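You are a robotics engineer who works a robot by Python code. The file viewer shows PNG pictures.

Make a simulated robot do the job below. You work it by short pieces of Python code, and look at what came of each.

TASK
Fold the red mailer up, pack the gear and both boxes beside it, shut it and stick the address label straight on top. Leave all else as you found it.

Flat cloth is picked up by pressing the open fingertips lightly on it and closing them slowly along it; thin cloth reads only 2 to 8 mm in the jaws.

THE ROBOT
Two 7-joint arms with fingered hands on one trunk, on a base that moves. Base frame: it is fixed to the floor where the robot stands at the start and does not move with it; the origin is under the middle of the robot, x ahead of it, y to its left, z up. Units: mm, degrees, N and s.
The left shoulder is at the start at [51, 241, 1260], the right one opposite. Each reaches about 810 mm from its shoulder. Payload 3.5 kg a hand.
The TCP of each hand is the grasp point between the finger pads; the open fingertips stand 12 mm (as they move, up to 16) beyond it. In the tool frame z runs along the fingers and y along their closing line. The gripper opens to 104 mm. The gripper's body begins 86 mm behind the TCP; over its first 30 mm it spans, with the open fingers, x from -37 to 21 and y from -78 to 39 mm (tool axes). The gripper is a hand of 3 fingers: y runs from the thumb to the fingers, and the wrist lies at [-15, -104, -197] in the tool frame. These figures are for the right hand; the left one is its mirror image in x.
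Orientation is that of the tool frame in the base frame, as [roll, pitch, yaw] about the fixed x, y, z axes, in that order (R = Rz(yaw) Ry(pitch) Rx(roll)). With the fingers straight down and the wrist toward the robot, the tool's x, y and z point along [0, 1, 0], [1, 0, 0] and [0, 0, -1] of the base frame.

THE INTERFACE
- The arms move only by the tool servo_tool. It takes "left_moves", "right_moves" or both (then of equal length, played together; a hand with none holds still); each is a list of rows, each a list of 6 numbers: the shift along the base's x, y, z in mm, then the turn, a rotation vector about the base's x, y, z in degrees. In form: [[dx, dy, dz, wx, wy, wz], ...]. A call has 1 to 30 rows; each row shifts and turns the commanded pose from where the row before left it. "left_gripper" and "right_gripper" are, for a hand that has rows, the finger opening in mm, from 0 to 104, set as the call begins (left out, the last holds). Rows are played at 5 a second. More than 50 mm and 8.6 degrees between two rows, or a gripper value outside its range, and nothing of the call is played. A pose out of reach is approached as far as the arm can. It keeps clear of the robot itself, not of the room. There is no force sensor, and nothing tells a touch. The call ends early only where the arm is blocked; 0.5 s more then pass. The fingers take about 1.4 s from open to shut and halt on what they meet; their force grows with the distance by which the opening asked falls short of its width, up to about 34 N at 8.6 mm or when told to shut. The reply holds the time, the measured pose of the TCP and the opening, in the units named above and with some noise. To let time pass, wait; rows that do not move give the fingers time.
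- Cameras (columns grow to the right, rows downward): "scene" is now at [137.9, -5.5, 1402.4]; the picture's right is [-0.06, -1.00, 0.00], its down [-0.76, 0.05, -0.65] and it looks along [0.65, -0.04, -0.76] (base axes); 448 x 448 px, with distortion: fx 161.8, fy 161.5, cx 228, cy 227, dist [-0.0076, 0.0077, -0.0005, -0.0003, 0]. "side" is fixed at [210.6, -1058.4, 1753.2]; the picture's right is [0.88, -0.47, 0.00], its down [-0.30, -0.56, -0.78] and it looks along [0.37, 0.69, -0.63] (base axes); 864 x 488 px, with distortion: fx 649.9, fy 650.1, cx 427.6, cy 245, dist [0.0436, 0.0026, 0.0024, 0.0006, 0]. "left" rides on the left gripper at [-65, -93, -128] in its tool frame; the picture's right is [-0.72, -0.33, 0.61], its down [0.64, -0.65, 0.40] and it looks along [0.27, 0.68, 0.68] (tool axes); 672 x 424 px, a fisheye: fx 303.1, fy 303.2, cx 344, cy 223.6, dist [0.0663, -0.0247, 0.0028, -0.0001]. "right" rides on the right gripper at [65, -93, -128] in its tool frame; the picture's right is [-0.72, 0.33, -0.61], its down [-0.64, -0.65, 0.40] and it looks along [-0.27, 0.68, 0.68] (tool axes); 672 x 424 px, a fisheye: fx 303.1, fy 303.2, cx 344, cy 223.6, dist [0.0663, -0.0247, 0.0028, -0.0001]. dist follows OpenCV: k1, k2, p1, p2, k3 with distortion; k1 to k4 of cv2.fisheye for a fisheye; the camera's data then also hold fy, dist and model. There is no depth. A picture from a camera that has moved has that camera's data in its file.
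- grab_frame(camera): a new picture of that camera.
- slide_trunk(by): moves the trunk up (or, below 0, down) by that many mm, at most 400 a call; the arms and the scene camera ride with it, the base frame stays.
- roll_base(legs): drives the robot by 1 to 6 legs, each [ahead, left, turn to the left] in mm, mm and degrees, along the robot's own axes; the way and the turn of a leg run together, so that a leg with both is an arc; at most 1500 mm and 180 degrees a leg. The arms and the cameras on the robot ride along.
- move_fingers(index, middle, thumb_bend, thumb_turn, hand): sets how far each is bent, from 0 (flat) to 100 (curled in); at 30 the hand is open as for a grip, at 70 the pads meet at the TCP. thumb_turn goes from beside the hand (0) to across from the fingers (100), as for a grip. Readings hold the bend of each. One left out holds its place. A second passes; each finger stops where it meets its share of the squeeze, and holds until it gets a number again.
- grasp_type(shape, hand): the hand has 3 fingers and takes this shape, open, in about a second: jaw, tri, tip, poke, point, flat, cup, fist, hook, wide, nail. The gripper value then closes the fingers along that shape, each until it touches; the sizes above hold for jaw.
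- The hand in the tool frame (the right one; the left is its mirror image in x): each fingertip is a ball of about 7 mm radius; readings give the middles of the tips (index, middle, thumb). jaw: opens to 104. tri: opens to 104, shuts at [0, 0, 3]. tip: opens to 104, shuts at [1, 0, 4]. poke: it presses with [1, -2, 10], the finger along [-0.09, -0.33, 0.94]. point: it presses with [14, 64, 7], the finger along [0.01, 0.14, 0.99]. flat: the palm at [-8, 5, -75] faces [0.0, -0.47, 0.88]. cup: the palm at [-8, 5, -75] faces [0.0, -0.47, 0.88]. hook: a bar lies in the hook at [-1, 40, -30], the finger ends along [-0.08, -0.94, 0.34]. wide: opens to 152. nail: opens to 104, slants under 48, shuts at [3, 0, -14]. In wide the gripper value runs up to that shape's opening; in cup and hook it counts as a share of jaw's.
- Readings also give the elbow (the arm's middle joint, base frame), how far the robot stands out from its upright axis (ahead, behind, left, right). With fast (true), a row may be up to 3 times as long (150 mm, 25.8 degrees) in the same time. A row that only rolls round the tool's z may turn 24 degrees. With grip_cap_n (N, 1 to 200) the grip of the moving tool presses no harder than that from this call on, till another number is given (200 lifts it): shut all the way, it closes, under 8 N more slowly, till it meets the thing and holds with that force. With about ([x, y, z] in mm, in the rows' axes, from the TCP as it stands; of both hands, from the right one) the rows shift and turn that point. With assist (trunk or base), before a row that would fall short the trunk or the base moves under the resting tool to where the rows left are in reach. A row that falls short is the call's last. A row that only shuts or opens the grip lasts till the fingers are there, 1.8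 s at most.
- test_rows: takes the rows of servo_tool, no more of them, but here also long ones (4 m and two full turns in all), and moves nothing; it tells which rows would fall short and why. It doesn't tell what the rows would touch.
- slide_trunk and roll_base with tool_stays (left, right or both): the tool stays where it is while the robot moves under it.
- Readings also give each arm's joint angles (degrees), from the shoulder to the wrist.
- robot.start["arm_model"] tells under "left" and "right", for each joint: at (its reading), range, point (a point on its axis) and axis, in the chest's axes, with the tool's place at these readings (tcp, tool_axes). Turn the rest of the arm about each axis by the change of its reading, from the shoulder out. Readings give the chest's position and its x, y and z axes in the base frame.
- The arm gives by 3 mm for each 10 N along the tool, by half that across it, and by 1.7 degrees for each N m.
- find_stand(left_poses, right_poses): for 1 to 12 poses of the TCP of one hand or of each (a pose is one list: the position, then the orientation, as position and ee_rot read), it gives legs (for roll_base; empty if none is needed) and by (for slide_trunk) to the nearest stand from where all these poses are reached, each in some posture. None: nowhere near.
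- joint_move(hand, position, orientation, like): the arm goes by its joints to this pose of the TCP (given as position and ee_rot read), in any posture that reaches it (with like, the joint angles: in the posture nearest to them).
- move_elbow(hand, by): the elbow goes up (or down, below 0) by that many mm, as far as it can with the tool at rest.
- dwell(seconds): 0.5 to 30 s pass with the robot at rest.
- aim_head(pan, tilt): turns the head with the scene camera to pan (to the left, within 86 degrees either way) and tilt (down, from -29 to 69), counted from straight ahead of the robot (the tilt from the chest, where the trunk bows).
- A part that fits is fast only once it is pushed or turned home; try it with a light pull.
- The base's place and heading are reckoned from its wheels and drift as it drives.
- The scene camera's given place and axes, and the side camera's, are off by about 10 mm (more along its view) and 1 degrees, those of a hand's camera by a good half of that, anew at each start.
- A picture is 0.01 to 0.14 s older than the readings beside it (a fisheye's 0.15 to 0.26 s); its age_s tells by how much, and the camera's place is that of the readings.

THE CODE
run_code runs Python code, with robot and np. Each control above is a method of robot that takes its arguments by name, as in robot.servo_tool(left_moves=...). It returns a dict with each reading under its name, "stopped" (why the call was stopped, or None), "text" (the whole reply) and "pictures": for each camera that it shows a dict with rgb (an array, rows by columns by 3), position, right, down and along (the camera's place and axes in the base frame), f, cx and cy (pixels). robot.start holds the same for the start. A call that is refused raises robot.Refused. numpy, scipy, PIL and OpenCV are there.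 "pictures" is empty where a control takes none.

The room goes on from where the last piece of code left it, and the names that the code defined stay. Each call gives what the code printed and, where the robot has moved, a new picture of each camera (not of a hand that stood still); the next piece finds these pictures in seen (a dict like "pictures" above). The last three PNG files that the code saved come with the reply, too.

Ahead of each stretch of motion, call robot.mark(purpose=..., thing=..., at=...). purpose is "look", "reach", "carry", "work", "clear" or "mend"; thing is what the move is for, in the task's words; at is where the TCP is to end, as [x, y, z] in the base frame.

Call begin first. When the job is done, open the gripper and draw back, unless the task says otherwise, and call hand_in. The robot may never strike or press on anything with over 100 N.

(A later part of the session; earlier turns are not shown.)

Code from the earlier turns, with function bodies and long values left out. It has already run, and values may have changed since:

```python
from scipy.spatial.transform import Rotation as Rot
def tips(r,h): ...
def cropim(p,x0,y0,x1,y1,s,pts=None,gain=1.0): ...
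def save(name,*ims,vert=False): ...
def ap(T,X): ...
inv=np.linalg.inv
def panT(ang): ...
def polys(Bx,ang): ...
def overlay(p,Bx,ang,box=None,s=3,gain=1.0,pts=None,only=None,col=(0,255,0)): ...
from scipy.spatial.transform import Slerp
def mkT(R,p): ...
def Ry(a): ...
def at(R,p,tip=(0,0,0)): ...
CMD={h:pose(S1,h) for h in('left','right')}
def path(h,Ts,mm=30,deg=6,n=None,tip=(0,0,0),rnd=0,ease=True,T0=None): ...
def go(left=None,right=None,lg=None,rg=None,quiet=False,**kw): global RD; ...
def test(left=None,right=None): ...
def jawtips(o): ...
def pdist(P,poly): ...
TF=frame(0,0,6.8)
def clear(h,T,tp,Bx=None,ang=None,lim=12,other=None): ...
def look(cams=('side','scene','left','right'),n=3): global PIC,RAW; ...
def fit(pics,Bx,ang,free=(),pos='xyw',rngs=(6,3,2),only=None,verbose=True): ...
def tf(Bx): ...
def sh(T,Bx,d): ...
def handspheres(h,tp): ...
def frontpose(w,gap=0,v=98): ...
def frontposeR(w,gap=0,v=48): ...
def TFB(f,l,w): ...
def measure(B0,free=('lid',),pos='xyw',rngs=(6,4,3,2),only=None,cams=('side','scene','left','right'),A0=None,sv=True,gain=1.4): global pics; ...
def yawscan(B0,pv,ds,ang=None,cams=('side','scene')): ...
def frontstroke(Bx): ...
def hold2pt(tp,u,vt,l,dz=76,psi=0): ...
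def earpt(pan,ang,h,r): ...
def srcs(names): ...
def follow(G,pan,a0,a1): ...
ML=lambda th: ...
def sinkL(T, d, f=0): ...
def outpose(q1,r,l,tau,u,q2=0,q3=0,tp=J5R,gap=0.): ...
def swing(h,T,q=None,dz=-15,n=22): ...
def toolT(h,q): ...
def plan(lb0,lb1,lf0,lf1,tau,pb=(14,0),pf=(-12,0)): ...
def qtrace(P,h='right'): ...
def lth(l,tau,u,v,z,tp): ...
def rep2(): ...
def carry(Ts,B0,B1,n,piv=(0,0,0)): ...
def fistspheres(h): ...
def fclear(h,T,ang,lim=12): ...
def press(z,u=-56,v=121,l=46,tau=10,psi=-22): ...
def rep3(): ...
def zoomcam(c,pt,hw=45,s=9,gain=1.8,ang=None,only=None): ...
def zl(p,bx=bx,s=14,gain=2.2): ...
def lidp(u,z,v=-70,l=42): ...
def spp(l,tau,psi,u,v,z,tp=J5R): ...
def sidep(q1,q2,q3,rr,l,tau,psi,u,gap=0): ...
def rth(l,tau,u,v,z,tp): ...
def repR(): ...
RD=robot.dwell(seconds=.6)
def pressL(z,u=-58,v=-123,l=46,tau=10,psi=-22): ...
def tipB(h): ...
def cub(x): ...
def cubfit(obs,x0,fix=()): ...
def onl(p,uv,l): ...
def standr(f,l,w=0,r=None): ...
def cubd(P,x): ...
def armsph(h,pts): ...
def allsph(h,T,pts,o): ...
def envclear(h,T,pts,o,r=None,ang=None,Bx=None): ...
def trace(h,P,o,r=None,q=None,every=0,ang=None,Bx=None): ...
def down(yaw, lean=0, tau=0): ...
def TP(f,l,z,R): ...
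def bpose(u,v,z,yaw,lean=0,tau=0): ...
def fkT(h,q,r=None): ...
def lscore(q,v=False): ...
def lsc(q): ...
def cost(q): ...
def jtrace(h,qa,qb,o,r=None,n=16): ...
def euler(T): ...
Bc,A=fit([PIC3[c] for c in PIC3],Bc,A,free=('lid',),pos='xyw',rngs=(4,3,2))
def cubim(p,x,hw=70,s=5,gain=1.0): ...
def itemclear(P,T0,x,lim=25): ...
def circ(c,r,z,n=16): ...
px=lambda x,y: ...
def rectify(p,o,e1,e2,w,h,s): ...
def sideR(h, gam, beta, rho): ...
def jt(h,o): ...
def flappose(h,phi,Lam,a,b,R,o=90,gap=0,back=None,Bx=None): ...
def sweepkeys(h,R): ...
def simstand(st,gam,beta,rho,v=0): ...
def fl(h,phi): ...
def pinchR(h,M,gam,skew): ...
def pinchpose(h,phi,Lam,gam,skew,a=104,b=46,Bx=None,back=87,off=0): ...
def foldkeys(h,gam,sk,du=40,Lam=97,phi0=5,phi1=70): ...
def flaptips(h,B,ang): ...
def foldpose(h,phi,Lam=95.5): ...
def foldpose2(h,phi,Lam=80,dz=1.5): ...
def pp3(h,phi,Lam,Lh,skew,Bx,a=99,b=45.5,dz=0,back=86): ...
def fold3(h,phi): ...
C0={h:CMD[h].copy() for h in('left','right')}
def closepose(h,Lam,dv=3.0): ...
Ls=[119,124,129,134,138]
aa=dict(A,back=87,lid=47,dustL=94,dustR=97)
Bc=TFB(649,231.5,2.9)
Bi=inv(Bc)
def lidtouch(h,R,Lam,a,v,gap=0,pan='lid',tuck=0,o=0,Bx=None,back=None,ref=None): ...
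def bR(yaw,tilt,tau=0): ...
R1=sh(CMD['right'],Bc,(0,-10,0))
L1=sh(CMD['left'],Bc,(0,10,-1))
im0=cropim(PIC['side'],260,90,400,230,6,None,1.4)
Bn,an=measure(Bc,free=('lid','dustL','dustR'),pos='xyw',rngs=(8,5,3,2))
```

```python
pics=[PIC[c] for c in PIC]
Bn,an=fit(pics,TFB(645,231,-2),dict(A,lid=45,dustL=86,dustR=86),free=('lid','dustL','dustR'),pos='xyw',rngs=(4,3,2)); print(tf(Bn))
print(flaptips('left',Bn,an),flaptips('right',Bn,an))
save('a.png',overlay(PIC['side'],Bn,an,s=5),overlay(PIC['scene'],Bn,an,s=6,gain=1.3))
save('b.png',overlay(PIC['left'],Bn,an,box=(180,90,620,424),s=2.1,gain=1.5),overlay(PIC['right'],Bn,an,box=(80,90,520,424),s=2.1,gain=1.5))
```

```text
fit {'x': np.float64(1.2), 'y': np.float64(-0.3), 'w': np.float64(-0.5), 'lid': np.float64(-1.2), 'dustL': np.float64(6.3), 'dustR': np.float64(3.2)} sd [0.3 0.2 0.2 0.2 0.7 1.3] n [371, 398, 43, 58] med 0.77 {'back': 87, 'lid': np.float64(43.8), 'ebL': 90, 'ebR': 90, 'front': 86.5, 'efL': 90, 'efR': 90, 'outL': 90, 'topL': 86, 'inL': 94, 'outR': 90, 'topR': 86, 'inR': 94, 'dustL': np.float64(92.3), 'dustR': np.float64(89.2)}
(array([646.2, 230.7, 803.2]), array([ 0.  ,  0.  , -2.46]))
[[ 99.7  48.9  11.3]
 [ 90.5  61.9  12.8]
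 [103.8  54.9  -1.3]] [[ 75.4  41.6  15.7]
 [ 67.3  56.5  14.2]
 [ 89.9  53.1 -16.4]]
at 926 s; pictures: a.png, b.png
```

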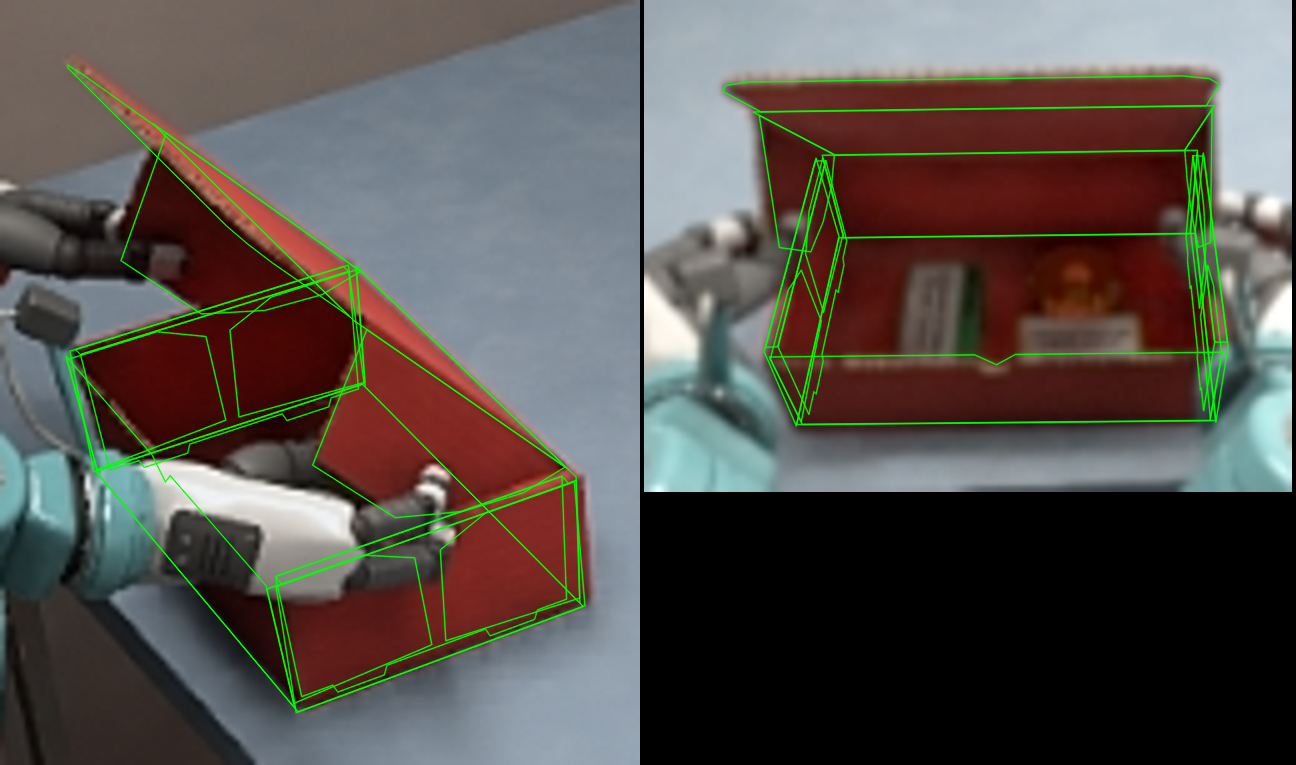

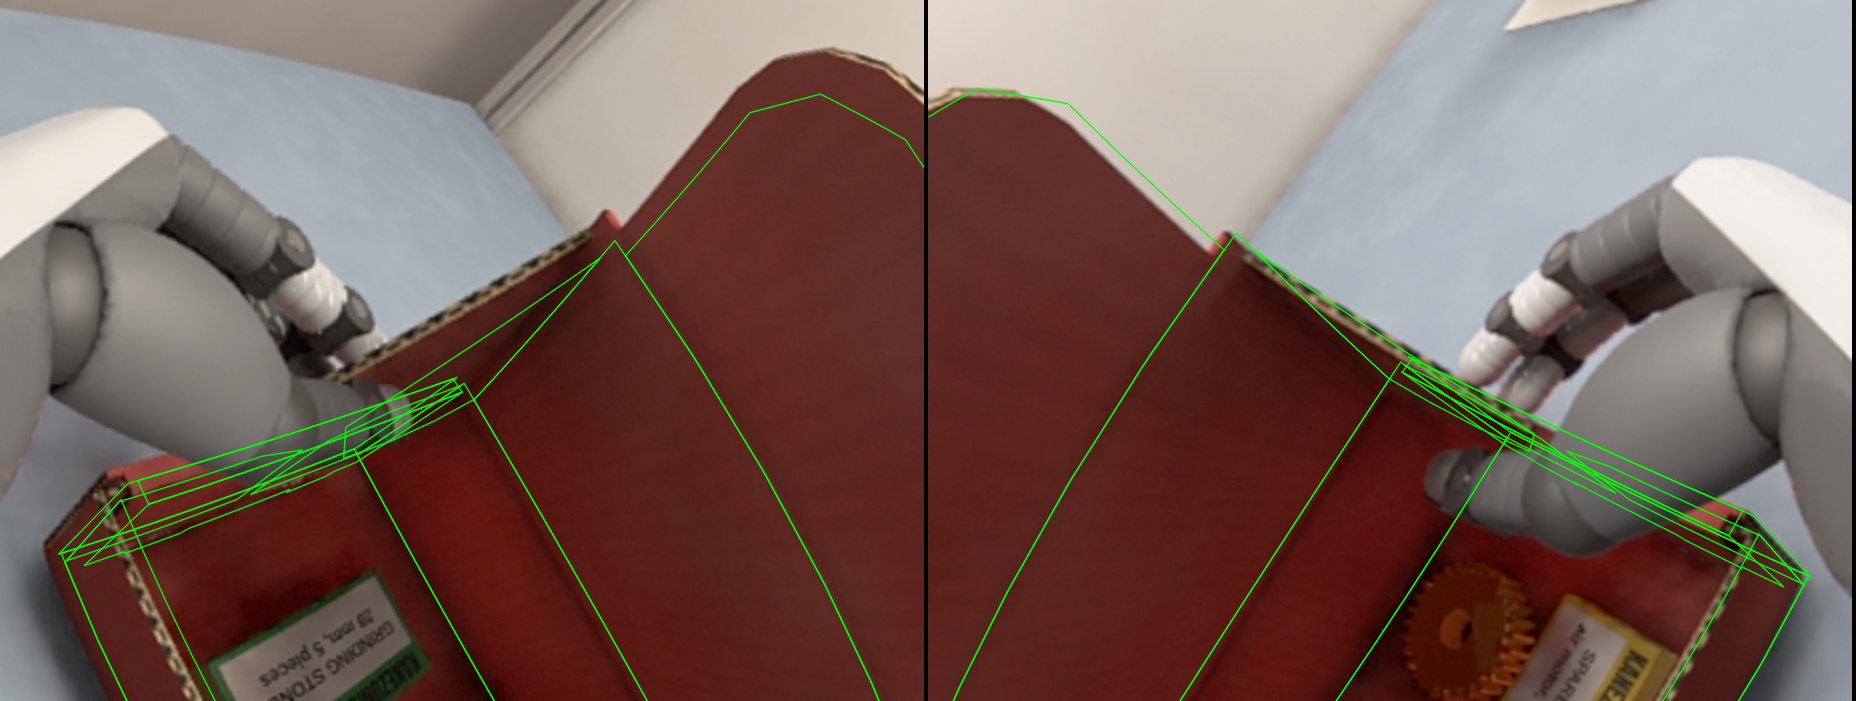

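```python
Bc=TFB(645.5,231.5,-2.4); Bi=inv(Bc); A.update(back=87,lid=44,dustL=88,dustR=87)
print(tipB('right'),tipB('left'))
RLid=bR(26,8); T,ang=lidtouch('right',RLid,131,75,-18,ref=2); R1=CMD['right']
R2=sh(R1,Bc,(-30,-2,5)); R3=sh(R1,Bc,(-42,-30,10)); sl=Slerp([0,1],Rot.from_matrix([R1[:3,:3],T[:3,:3]]))
W=[R2,R3,mkT(sl(.25).as_matrix(),ap(Bc,[-50,-188,155])),mkT(sl(.7).as_matrix(),ap(Bc,[30,-178,200])),lidtouch('right',RLid,131,78,-70,gap=34,ref=2)[0],lidtouch('right',RLid,131,75,-18,gap=11,ref=2)[0]]
P=path('right',W,mm=32,deg=7,rnd=12); q=trace('right',P,22,every=4); print([clear('right',T_,jawtips(22),Bc,A,lim=14) for T_ in P[:5]],[clear('right',T_,jawtips(0),Bc,A,lim=22) for T_ in P[-4:]]); test(right=P)
```

```text
[[   1.9 -131.1  103.1]
 [  -4.1 -129.9   87.1]
 [ -16.6  -99.2  106.2]] [[-19.8 122.5 116.2]
 [-23.6 123.5 100.8]
 [-26.6 109.7 115.8]]
0 elb [ 255. -108.  892.] wr [396. 121. 970.] q [ 27.  16. -53. 115. -39. -82. 155.] 0.0 (5, 'middle3', 'dustR') (381, 'middle1')
4 elb [ 255. -209.  937.] wr [ 380.   27. 1021.] q [ 29.  37. -48. 133. -17. -79. 138.] 0.0 (36, 'thumb3', 'dustR') (356, 'middle1')
8 elb [ 295. -257. 1009.] wr [ 434.  -26. 1084.] q [ 46.  49. -47. 130.  15. -70. 114.] 0.0 (51, 'thumb3', 'dustR') (339, 'middle1')
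12 elb [ 348. -246. 1060.] wr [ 516.  -39. 1147.] q [ 66.  46. -52. 113.  44. -68.  78.] 0.0 (54, 'thumb3', 'dustR') (331, 'middle1')
16 elb [ 414. -169. 1092.] wr [ 598.   25. 1173.] q [ 80.  29. -60.  88.  56. -73.  46.] 0.0 (25, 'thumb3', 'lid') (372, 'palm')
20 elb [ 445.  -51. 1113.] wr [ 641.  144. 1159.] q [ 86.   7. -68.  61.  58. -74.  28.] 0.0 (10, 'thumb3', 'lid') (445, 'fore')
21 elb [ 445.  -41. 1112.] wr [ 638.  158. 1154.] q [ 86.   5. -68.  60.  57. -73.  30.] 0.0 (4, 'thumb3', 'lid') (451, 'fore')
right 22 ikerr 0.0 margin [ 83.  28.  79.   9. 104.  32.  17.] |q6|min 67.0 maxstep 10.0 q [ 86.   5. -68.  60.  57. -73.  30.] {'box': (1, 'thumb3', 'dustR', 1)}
[{'dustR': (5, 'middle3'), 'outR': (11, 'middle3'), 'topR': (11, 'middle3'), 'inR': (13, 'middle3')}, {'dustR': (1, 'thumb3')}, {'dustR': (14, 'thumb3')}, {}, {}] [{}, {}, {'lid': (16, 'thumb3')}, {'lid': (10, 'thumb3')}]
right every row is in reach
right fingertips at the last pose, as now bent (base frame): [[680.0, 310.0, 940.0], [690.0, 296.0, 939.0], [652.0, 286.0, 946.0]]
at 926 s; pictures: scene, side
```

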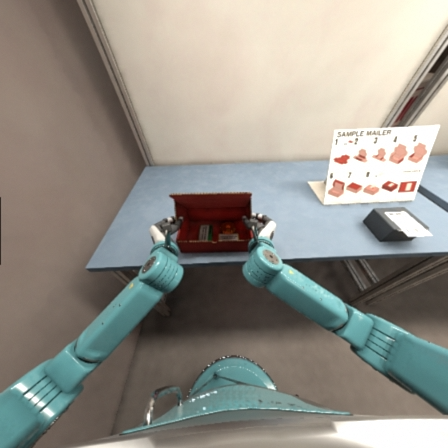

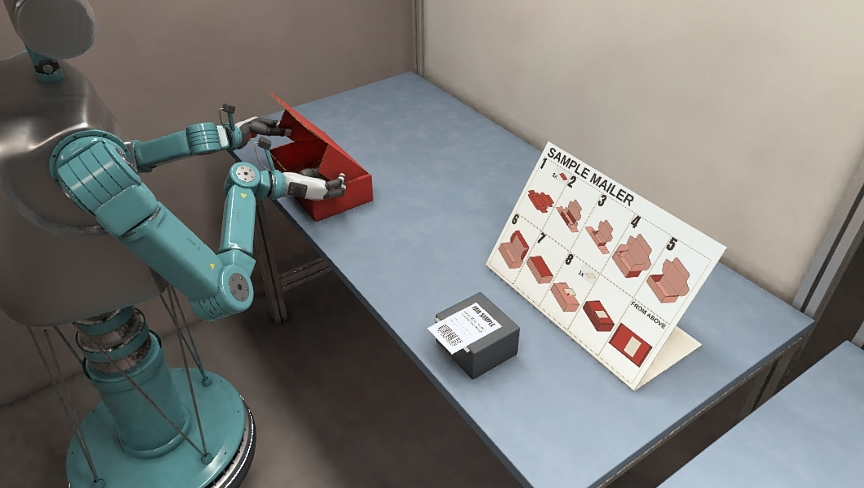

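```python
R2=sh(R1,Bc,(-46,0,3)); R3=sh(R1,Bc,(-56,-32,8))
W=[R2,R3,mkT(sl(.25).as_matrix(),ap(Bc,[-55,-190,155])),mkT(sl(.7).as_matrix(),ap(Bc,[30,-180,200])),lidtouch('right',RLid,131,78,-70,gap=36,ref=2)[0],lidtouch('right',RLid,131,75,-18,gap=11,ref=2)[0]]
P=path('right',W,mm=28,deg=7,rnd=10); cl=[clear('right',T_,jawtips(22),Bc,A,lim=14) for T_ in P[:6]]; print(cl,len(P))
r=go(right=P[:7],quiet=True)
robot.mark(purpose='reach',thing='lid of the red mailer',at=[float(x) for x in T[:3,3]])
r=go(right=P[7:],rg=0,grip_cap_n=25)
Bn,an=measure(Bc,free=('lid',),pos='xyw',rngs=(5,3,2)); print(tipB('right'))
save('b.png',overlay(PIC['left'],Bn,an,box=(180,90,620,424),s=2.1,gain=1.5),overlay(PIC['right'],Bn,an,box=(80,90,520,424),s=2.1,gain=1.5))
```

```text
[{'dustR': (3, 'middle3'), 'outR': (9, 'middle3'), 'topR': (9, 'middle3'), 'inR': (11, 'middle3')}, {'dustR': (7, 'index3'), 'outR': (11, 'middle3'), 'topR': (11, 'middle3'), 'inR': (13, 'middle3')}, {}, {}, {}, {}] 23
t 931.3 stopped None base [49.0, 201.3, 7.3] chest [101.4, 207.7, 1170.9]
  right [668.0, 295.2, 947.0] [-172.7, -3.4, 119.6] open 0.0 jaw bend [71.0, 72.0, 72.0, 100.0] q [86.9, 4.9, -69.3, 60.0, 57.8, -72.8, 30.2] elb [448.8, 10.9, 1114.6]
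  err left [-0.3 -0.7  1.2] [ 0.3 -0.1  0.3]
  err right [-0.9 -0.8  0.4] [-0.1  0.  -0.6]
fit {'x': np.float64(-3.1), 'y': np.float64(-6.5), 'w': np.float64(-0.9), 'lid': np.float64(0.3)} sd [0.4 0.3 0.2 0.2] n [285, 447, 36, 46] med 0.84 {'back': 87, 'lid': np.float64(44.3), 'ebL': 90, 'ebR': 90, 'front': 86.5, 'efL': 90, 'efR': 90, 'outL': 90, 'topL': 86, 'inL': 94, 'outR': 90, 'topR': 86, 'inR': 94, 'dustL': 88, 'dustR': 87}
(array([642.2, 225.2, 803.2]), array([ 0.  ,  0.  , -3.28]))
[[ 52.7  -8.4 139.6]
 [ 59.5 -25.3 140.6]
 [ 53.1 -17.3 142.4]]
at 931 s; pictures: scene, right, side, a.png, b.png
```

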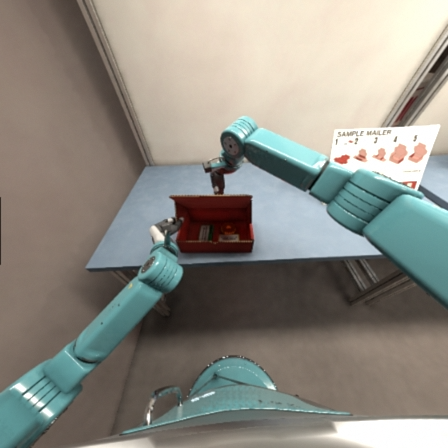

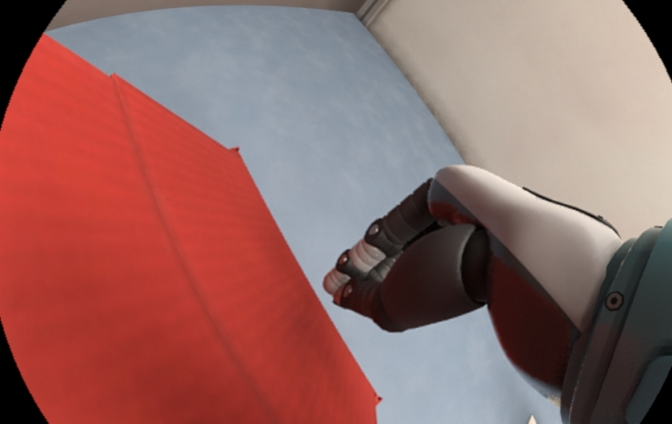

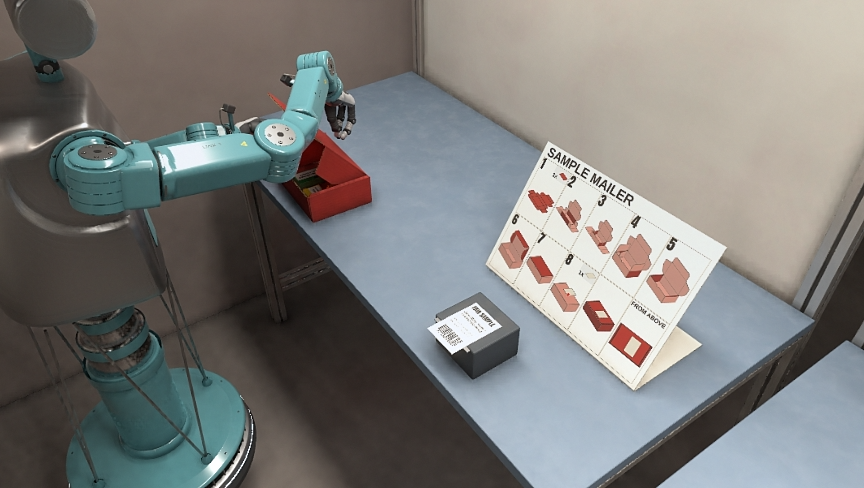

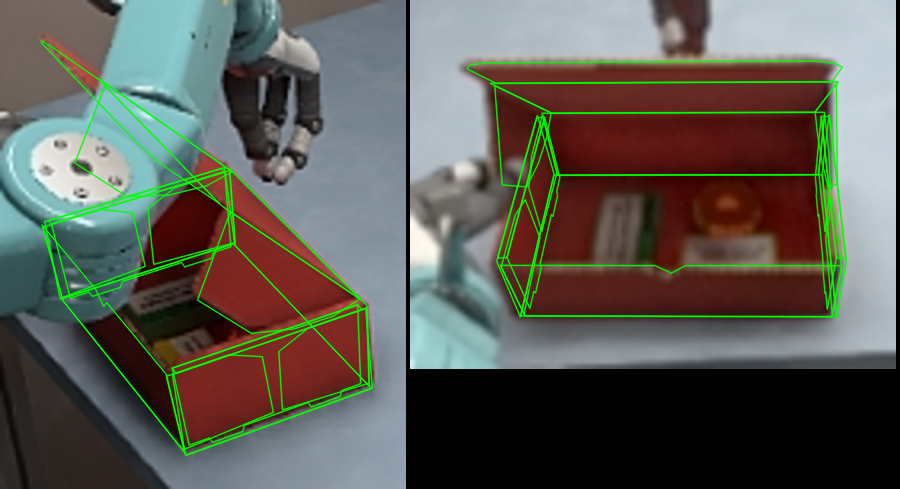

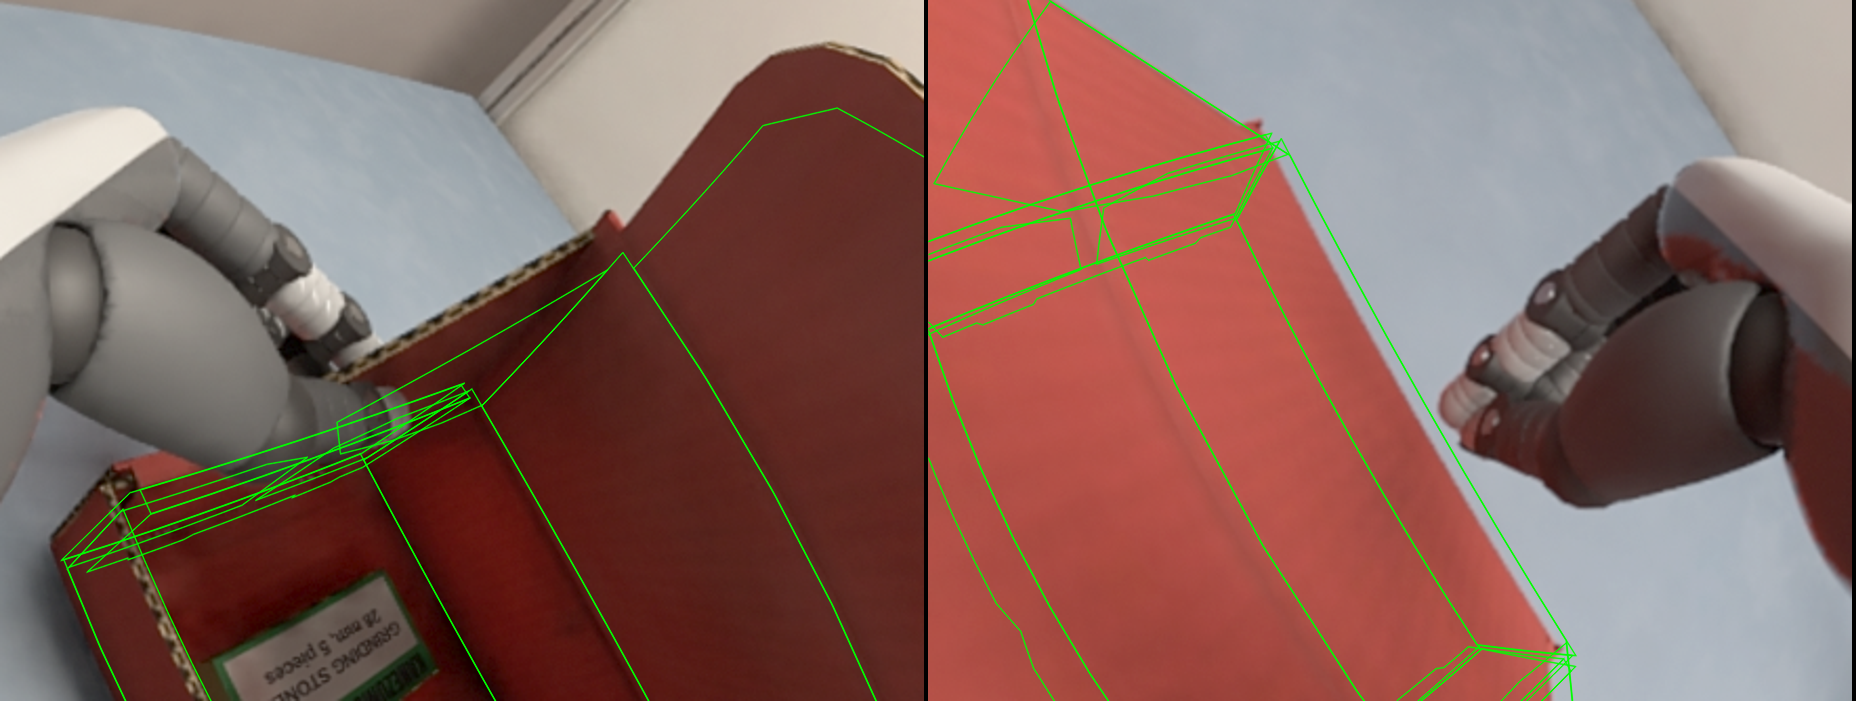

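```python
A.update(back=90,lid=41)
Bn,an=fit([PIC[c] for c in('side','scene','right')],TFB(643,229,-3.2),A,free=('lid',),pos='xyw',rngs=(5,3,2)); print(tf(Bn))
Bc=Bn; Bi=inv(Bc); A=an
TPR=np.array(RD['right_fingertips']); print(TPR)
def lidtouch2(h,R,Lam,a,v,gap=0,pan='lid',tuck=0,tp=None,Bx=None):
    ang=dict(A,back=90,lid=Lam-90,tuck=tuck); M=panT(ang)[pan]; x0=152 if pan=='lid' else 306
    T=at(R,ap(M,[x0+a,v,-9-gap]),tp.mean(0)); z=ap(inv(M)@T,tp)[:,2].max(); T[:3,3]+=M[:3,2]*(-9-gap-z)
    return (Bc if Bx is None else Bx)@T,ang
RLid=(Bi@CMD['right'])[:3,:3]; Lam0=90+A['lid']
print(ap(inv(Bc@panT(A)['lid']),tips(RD,'right')).round(1))
T1=lidtouch2('right',RLid,Lam0+2,75,-14,tp=TPR)[0]; print((T1[:3,3]-CMD['right'][:3,3]).round(1))
save('a.png',overlay(PIC['side'],Bc,A,s=4),overlay(PIC['right'],Bc,A,box=(0,0,520,424),s=1.7,gain=1.2))
robot.mark(purpose='work',thing='lid of the red mailer (hold it down)',at=[float(x) for x in T1[:3,3]])
r=go(right=path('right',[T1],mm=7))
Bn,an=measure(Bc,free=('lid',),pos='xyw',rngs=(5,3,2),cams=('side','scene','right'),sv=False); print(ap(inv(Bn@panT(an)['lid']),tips(RD,'right')).round(1))
save('b.png',overlay(PIC['side'],Bn,an,s=4),overlay(PIC['right'],Bn,an,box=(0,0,520,424),s=1.7,gain=1.2))
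```

```text
fit {'x': np.float64(0.2), 'y': np.float64(-4.1), 'w': np.float64(-1.4), 'lid': np.float64(0.1)} sd [0.3 0.4 0.2 0.1] n [284, 459, 84] med 0.9 {'back': 90, 'lid': np.float64(41.1), 'ebL': 90, 'ebR': 90, 'front': 86.5, 'efL': 90, 'efR': 90, 'outL': 90, 'topL': 86, 'inL': 94, 'outR': 90, 'topR': 86, 'inR': 94, 'dustL': 88, 'dustR': 87}
(array([643. , 224.9, 803.2]), array([ 0.  ,  0.  , -4.58]))
[[  6.3   2.8   4.3]
 [-11.8   1.5   2.3]
 [ -1.8  -1.    1.4]]
[[217.3   0.4 -27.3]
 [213.3 -16.2 -33.6]
 [219.   -8.5 -29.8]]
[-23.5  -7.6  -5.2]
t 932.8 stopped None base [49.0, 201.3, 7.3] chest [101.6, 207.6, 1170.9]
  right [645.7, 288.1, 941.4] [-173.0, -3.5, 119.7] open 0.0 jaw bend [70.0, 71.0, 71.0, 100.0] q [84.5, 9.1, -69.8, 70.6, 55.8, -75.0, 36.0] elb [444.5, -10.1, 1103.9]
  err left [-0.6 -1.8  0.1] [0.3 0.1 0.2]
  err right [ 0.3 -0.3 -0. ] [ 0.1 -0.2 -0.5]
fit {'x': np.float64(-4.6), 'y': np.float64(1.2), 'w': np.float64(0.7), 'lid': np.float64(-0.4)} sd [0.2 0.4 0.1 0.1] n [241, 469, 101] med 0.9 {'back': 90, 'lid': np.float64(40.6), 'ebL': 90, 'ebR': 90, 'front': 86.5, 'efL': 90, 'efR': 90, 'outL': 90, 'topL': 86, 'inL': 94, 'outR': 90, 'topR': 86, 'inR': 94, 'dustL': 88, 'dustR': 87}
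(array([638.5, 226.5, 803.2]), array([ 0.  ,  0.  , -3.86]))
[[225.4  -7.9  -9.3]
 [220.1 -23.2 -16.3]
 [226.8 -16.4 -11.9]]
at 933 s; pictures: scene, right, side, a.png, b.png
```

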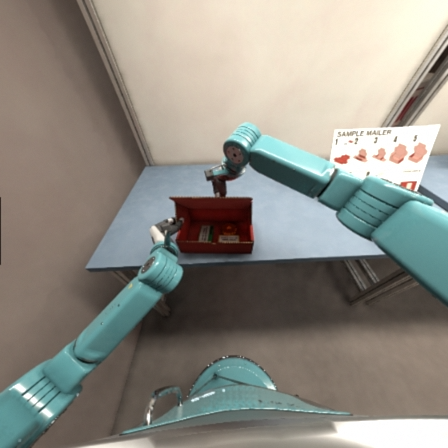

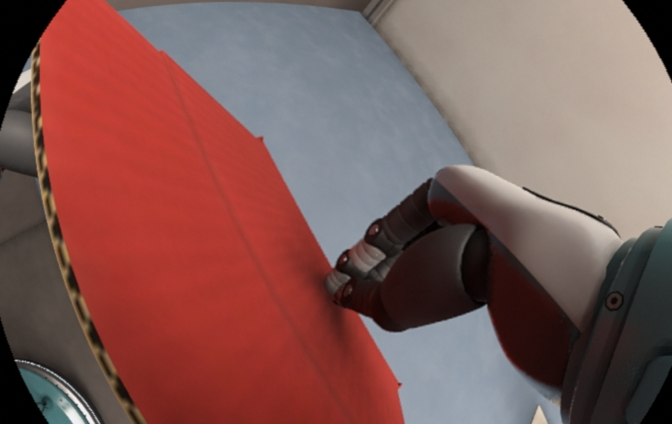

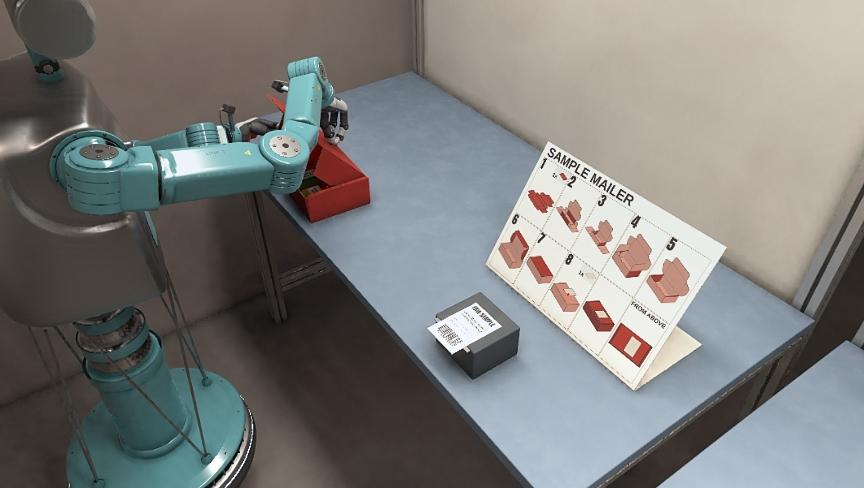

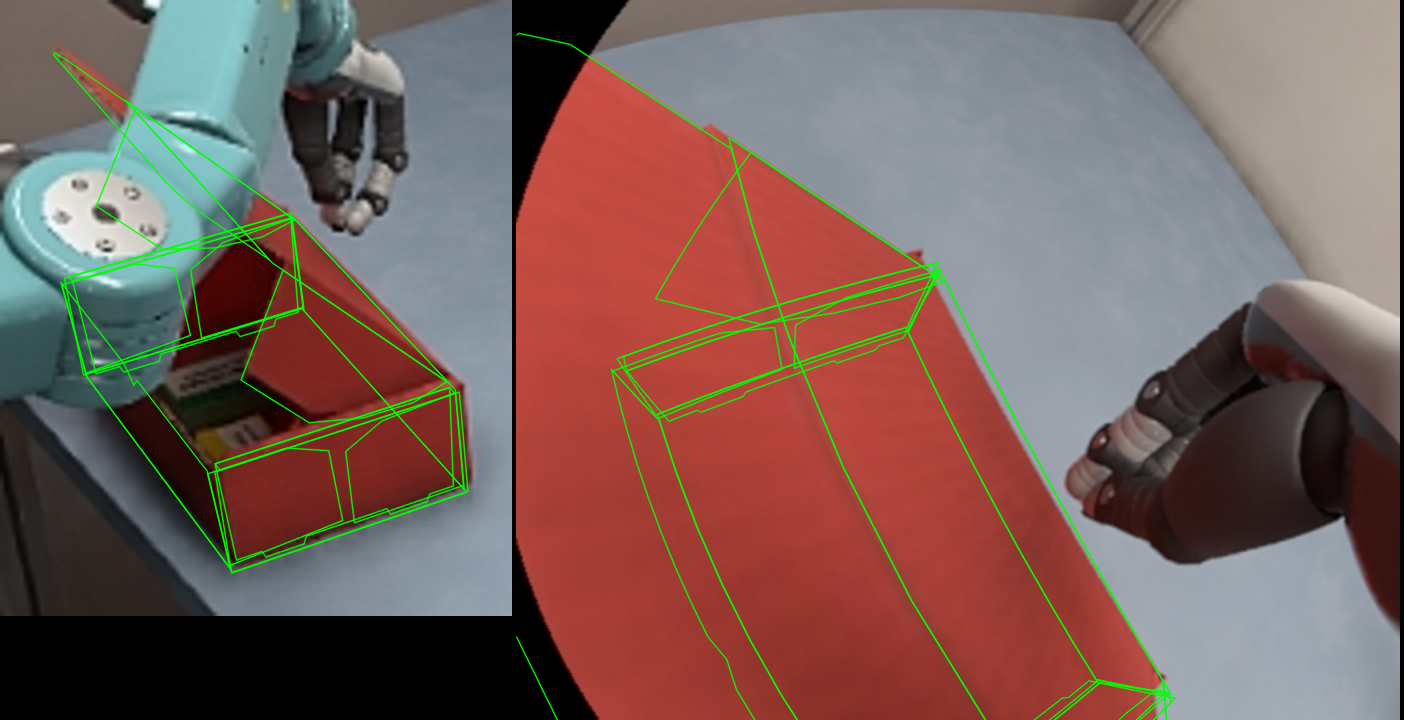

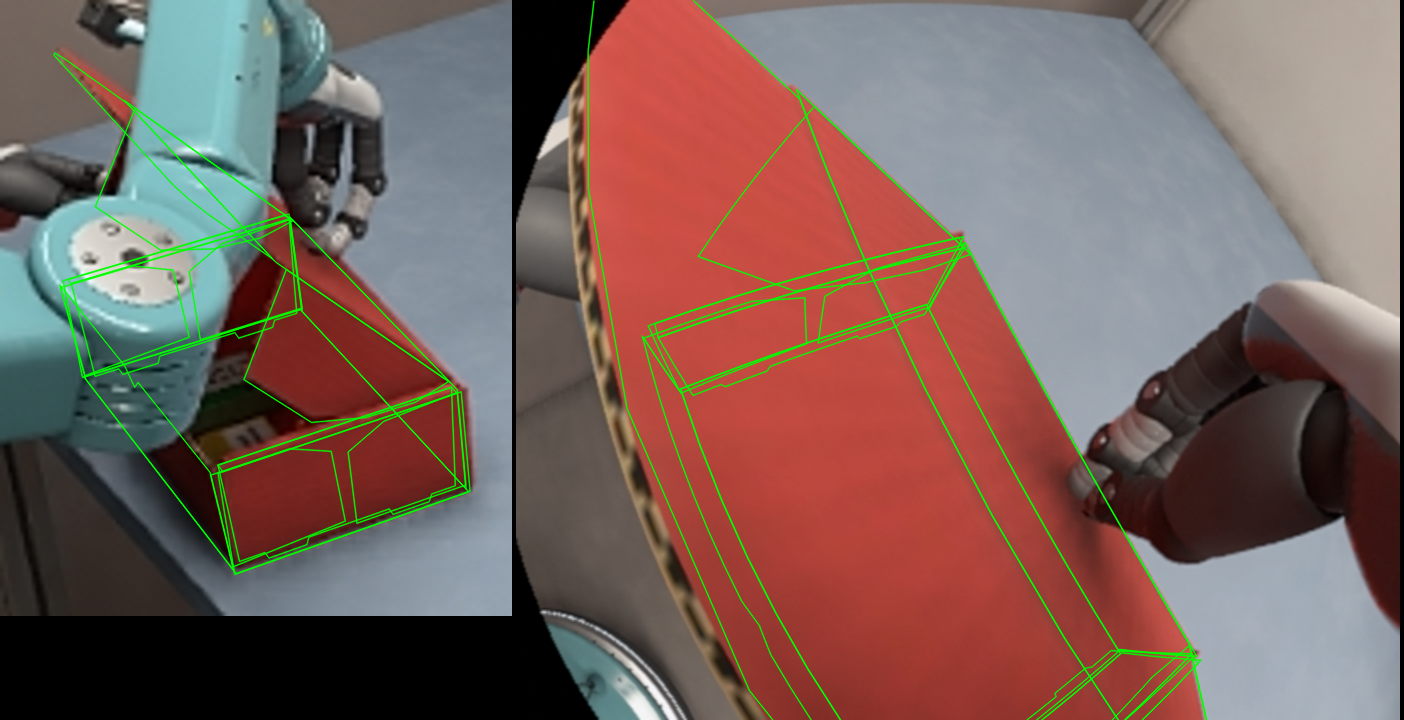

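```python
import inspect
Bc=Bn;Bi=inv(Bc);A=dict(an);print(A)
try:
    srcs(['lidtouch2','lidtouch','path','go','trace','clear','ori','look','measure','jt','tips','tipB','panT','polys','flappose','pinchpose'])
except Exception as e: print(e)
```

```text
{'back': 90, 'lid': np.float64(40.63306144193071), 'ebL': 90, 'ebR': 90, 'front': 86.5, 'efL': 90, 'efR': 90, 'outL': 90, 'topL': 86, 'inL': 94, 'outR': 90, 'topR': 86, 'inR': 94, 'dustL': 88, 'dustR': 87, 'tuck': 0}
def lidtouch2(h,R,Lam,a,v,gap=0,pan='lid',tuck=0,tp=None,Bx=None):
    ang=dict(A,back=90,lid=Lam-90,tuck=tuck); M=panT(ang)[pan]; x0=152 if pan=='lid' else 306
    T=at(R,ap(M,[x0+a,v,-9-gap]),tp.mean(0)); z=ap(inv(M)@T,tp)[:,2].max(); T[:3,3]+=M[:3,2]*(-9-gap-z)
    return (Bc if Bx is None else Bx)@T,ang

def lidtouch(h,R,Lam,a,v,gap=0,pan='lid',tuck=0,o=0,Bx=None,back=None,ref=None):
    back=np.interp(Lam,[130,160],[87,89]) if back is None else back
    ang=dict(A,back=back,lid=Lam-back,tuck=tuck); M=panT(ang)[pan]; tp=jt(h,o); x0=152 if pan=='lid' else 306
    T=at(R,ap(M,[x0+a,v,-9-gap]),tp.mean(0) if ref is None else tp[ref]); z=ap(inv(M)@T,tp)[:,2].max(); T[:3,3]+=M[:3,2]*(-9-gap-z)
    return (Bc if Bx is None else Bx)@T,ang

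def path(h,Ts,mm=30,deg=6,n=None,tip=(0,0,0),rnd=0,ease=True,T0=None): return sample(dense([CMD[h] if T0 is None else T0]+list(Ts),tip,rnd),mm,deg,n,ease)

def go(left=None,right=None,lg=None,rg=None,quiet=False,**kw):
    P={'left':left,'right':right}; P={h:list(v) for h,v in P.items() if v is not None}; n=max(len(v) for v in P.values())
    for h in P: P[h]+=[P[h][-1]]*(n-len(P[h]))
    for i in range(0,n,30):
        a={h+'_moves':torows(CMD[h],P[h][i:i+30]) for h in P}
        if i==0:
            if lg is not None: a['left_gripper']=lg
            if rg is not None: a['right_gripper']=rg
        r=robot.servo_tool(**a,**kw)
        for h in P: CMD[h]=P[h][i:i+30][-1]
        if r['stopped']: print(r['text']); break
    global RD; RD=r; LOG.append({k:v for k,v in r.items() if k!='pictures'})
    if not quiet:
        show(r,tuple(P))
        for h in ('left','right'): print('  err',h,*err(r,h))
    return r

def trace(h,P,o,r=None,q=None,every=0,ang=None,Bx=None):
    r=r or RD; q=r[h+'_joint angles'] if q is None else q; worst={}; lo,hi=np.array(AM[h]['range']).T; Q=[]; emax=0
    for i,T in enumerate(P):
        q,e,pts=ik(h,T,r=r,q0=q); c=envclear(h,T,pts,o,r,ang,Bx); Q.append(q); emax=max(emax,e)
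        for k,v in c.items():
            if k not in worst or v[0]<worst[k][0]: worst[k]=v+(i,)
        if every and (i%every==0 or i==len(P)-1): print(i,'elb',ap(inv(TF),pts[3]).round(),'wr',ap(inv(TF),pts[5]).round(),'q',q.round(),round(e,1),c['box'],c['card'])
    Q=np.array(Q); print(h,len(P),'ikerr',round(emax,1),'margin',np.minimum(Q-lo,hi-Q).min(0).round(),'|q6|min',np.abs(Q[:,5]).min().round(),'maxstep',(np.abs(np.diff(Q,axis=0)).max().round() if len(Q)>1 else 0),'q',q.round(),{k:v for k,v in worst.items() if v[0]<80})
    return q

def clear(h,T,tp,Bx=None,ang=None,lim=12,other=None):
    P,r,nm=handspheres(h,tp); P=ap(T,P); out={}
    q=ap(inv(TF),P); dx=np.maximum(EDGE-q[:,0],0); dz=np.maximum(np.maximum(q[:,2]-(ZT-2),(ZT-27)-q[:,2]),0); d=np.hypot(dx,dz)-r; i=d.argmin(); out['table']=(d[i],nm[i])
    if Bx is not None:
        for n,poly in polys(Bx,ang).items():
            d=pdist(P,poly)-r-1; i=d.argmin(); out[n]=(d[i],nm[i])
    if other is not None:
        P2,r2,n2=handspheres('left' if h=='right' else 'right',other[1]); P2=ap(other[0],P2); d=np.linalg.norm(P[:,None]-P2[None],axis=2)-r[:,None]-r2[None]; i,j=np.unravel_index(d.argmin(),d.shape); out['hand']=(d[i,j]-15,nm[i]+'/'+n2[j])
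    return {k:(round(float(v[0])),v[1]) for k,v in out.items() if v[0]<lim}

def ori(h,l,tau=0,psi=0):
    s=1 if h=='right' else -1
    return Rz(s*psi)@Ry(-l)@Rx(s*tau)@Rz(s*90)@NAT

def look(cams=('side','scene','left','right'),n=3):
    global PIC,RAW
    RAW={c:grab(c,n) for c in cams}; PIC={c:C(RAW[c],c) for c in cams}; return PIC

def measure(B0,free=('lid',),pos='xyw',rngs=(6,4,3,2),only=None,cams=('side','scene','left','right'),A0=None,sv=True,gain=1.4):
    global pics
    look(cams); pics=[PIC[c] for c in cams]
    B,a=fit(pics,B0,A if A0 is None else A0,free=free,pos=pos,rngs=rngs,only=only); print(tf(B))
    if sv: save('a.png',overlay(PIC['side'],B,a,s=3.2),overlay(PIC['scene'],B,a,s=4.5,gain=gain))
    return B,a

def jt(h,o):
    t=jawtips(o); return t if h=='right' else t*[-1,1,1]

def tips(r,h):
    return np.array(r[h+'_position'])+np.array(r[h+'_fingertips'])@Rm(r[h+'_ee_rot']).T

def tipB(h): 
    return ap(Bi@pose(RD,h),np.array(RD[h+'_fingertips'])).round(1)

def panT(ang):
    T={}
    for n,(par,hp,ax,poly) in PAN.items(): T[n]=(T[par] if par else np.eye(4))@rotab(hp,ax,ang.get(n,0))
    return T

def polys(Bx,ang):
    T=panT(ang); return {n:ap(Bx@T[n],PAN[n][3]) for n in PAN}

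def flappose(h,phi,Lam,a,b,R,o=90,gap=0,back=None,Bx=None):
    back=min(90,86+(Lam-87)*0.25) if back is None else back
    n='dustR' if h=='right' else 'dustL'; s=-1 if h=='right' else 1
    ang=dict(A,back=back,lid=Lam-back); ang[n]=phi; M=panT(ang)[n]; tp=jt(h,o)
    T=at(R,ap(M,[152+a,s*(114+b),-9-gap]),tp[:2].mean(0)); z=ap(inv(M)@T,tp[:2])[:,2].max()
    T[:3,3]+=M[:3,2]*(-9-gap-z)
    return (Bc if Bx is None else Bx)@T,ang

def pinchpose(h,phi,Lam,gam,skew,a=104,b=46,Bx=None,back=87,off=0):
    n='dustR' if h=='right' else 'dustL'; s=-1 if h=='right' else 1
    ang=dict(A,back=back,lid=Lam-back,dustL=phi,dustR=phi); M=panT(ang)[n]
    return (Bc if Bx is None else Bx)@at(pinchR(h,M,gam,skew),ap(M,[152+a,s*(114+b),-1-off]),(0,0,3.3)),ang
at 933 s; pictures: none, as the robot has not moved
```

```python
look()
save('a.png',overlay(PIC['side'],Bc,A,s=3.2),overlay(PIC['scene'],Bc,A,s=4.5,gain=1.4))
from PIL import Image
Image.fromarray(np.hstack([RAW['left']['rgb'],RAW['right']['rgb']])).save('b.png')
Image.fromarray(RAW['side']['rgb']).resize((1728,976)).save('c.png')
print(tipB('left'),tipB('right'))
print(tf(Bc)); print(RD['text'][:1500])
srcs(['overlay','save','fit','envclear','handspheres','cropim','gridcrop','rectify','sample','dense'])
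```

```text
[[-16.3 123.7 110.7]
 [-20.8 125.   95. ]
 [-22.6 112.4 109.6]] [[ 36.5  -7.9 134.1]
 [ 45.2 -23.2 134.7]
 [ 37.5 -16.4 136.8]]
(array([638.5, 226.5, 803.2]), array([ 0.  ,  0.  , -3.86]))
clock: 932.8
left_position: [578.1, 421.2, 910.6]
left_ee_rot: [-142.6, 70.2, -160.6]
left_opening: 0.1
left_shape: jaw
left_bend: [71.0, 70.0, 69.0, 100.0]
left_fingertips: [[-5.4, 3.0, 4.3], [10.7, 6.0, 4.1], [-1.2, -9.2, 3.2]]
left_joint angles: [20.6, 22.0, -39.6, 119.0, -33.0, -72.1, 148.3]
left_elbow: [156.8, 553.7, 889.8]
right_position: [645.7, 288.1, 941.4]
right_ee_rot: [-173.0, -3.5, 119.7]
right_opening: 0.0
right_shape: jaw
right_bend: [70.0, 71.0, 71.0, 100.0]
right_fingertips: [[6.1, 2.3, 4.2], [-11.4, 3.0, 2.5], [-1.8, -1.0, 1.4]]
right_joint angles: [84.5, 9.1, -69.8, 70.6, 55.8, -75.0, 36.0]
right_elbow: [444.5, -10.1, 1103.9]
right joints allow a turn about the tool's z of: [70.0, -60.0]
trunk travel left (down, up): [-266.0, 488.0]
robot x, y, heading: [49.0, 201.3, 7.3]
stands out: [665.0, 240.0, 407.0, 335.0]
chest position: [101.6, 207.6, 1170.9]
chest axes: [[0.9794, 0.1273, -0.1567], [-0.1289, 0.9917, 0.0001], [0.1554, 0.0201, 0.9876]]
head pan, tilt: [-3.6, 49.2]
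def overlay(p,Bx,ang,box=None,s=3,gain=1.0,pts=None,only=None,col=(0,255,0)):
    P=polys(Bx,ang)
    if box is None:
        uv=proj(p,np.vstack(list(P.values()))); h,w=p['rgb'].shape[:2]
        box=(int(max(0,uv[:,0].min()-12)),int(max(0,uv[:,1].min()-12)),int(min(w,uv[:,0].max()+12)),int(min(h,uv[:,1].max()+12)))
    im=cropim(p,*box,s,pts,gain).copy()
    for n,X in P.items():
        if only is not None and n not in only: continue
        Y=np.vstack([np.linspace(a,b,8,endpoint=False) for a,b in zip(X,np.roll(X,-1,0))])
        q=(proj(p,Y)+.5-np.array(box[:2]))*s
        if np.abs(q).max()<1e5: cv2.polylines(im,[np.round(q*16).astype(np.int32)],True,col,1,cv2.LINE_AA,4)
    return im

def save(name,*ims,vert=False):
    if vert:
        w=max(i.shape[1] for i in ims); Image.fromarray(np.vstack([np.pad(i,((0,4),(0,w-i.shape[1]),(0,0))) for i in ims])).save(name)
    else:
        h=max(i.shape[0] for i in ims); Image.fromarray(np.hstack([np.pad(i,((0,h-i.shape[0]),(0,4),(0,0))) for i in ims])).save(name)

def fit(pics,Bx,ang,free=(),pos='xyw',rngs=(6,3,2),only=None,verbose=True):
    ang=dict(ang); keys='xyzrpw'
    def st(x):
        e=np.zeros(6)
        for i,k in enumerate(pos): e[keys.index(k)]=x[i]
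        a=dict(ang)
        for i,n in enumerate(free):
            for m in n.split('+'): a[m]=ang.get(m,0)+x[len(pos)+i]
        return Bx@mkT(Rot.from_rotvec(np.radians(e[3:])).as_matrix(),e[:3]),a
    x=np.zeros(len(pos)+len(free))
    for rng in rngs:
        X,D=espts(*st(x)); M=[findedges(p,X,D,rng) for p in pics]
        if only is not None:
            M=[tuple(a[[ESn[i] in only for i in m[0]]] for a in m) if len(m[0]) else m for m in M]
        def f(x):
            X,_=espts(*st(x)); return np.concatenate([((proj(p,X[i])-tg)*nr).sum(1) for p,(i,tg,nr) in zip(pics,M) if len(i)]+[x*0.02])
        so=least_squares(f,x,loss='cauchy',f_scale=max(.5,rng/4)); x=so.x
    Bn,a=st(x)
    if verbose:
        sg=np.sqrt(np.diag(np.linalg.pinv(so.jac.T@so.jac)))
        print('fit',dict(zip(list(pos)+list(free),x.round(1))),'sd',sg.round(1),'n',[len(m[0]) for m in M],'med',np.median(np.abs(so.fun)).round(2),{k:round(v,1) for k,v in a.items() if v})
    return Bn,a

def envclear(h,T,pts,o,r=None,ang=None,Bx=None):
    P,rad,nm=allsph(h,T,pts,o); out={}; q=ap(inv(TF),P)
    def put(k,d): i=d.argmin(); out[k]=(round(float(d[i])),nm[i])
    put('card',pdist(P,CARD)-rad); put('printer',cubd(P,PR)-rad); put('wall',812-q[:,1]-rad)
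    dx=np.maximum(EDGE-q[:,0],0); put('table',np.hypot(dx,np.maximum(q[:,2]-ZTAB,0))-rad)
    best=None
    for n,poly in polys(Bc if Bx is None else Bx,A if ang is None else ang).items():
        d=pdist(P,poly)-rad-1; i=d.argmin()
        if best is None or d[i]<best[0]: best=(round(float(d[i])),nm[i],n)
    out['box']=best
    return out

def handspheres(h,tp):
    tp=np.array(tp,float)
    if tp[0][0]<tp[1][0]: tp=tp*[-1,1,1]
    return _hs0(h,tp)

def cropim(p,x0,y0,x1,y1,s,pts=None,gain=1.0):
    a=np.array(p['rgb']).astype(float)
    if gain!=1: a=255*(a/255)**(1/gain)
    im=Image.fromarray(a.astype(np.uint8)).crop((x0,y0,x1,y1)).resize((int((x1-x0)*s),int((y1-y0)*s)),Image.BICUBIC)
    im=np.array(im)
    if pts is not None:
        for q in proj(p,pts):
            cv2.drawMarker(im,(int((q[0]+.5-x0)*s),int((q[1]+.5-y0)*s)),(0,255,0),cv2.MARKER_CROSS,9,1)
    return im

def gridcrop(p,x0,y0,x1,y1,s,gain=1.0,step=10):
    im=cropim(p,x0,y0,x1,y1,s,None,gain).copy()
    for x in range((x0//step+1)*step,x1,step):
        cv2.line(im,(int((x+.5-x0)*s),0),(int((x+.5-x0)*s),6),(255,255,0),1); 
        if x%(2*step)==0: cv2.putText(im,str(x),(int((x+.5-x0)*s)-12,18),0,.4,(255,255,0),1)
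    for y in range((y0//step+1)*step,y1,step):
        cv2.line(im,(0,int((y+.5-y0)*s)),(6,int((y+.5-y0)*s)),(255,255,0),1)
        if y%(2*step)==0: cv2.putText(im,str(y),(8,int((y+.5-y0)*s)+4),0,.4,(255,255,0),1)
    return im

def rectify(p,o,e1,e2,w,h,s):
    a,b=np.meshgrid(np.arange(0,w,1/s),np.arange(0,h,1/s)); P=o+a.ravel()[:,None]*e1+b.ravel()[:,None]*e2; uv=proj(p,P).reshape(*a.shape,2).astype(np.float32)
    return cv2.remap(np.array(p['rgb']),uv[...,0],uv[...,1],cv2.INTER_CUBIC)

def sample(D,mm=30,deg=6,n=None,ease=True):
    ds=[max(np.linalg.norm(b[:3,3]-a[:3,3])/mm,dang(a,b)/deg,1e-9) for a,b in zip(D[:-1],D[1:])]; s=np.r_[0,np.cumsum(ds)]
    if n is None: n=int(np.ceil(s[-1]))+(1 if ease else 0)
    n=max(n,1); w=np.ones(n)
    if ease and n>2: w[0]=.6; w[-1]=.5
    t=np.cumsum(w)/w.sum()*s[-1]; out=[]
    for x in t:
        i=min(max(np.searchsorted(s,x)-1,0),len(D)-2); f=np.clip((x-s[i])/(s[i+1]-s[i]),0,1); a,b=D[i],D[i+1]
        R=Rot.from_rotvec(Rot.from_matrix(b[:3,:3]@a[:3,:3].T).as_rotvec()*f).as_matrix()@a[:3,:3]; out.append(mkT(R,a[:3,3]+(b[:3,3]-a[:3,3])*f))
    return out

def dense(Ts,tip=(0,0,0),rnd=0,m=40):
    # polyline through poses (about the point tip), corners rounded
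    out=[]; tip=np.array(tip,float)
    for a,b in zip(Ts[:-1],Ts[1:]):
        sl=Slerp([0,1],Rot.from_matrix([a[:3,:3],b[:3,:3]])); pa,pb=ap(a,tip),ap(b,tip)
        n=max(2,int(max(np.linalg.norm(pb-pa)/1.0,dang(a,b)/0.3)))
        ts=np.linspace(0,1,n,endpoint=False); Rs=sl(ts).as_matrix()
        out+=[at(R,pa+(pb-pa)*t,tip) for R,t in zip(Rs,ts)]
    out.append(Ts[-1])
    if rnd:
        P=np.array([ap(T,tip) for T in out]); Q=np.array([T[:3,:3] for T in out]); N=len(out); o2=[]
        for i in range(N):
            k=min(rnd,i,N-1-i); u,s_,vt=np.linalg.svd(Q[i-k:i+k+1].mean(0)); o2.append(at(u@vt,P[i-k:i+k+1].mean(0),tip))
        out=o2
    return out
at 933 s; pictures: a.png, b.png, c.png
```

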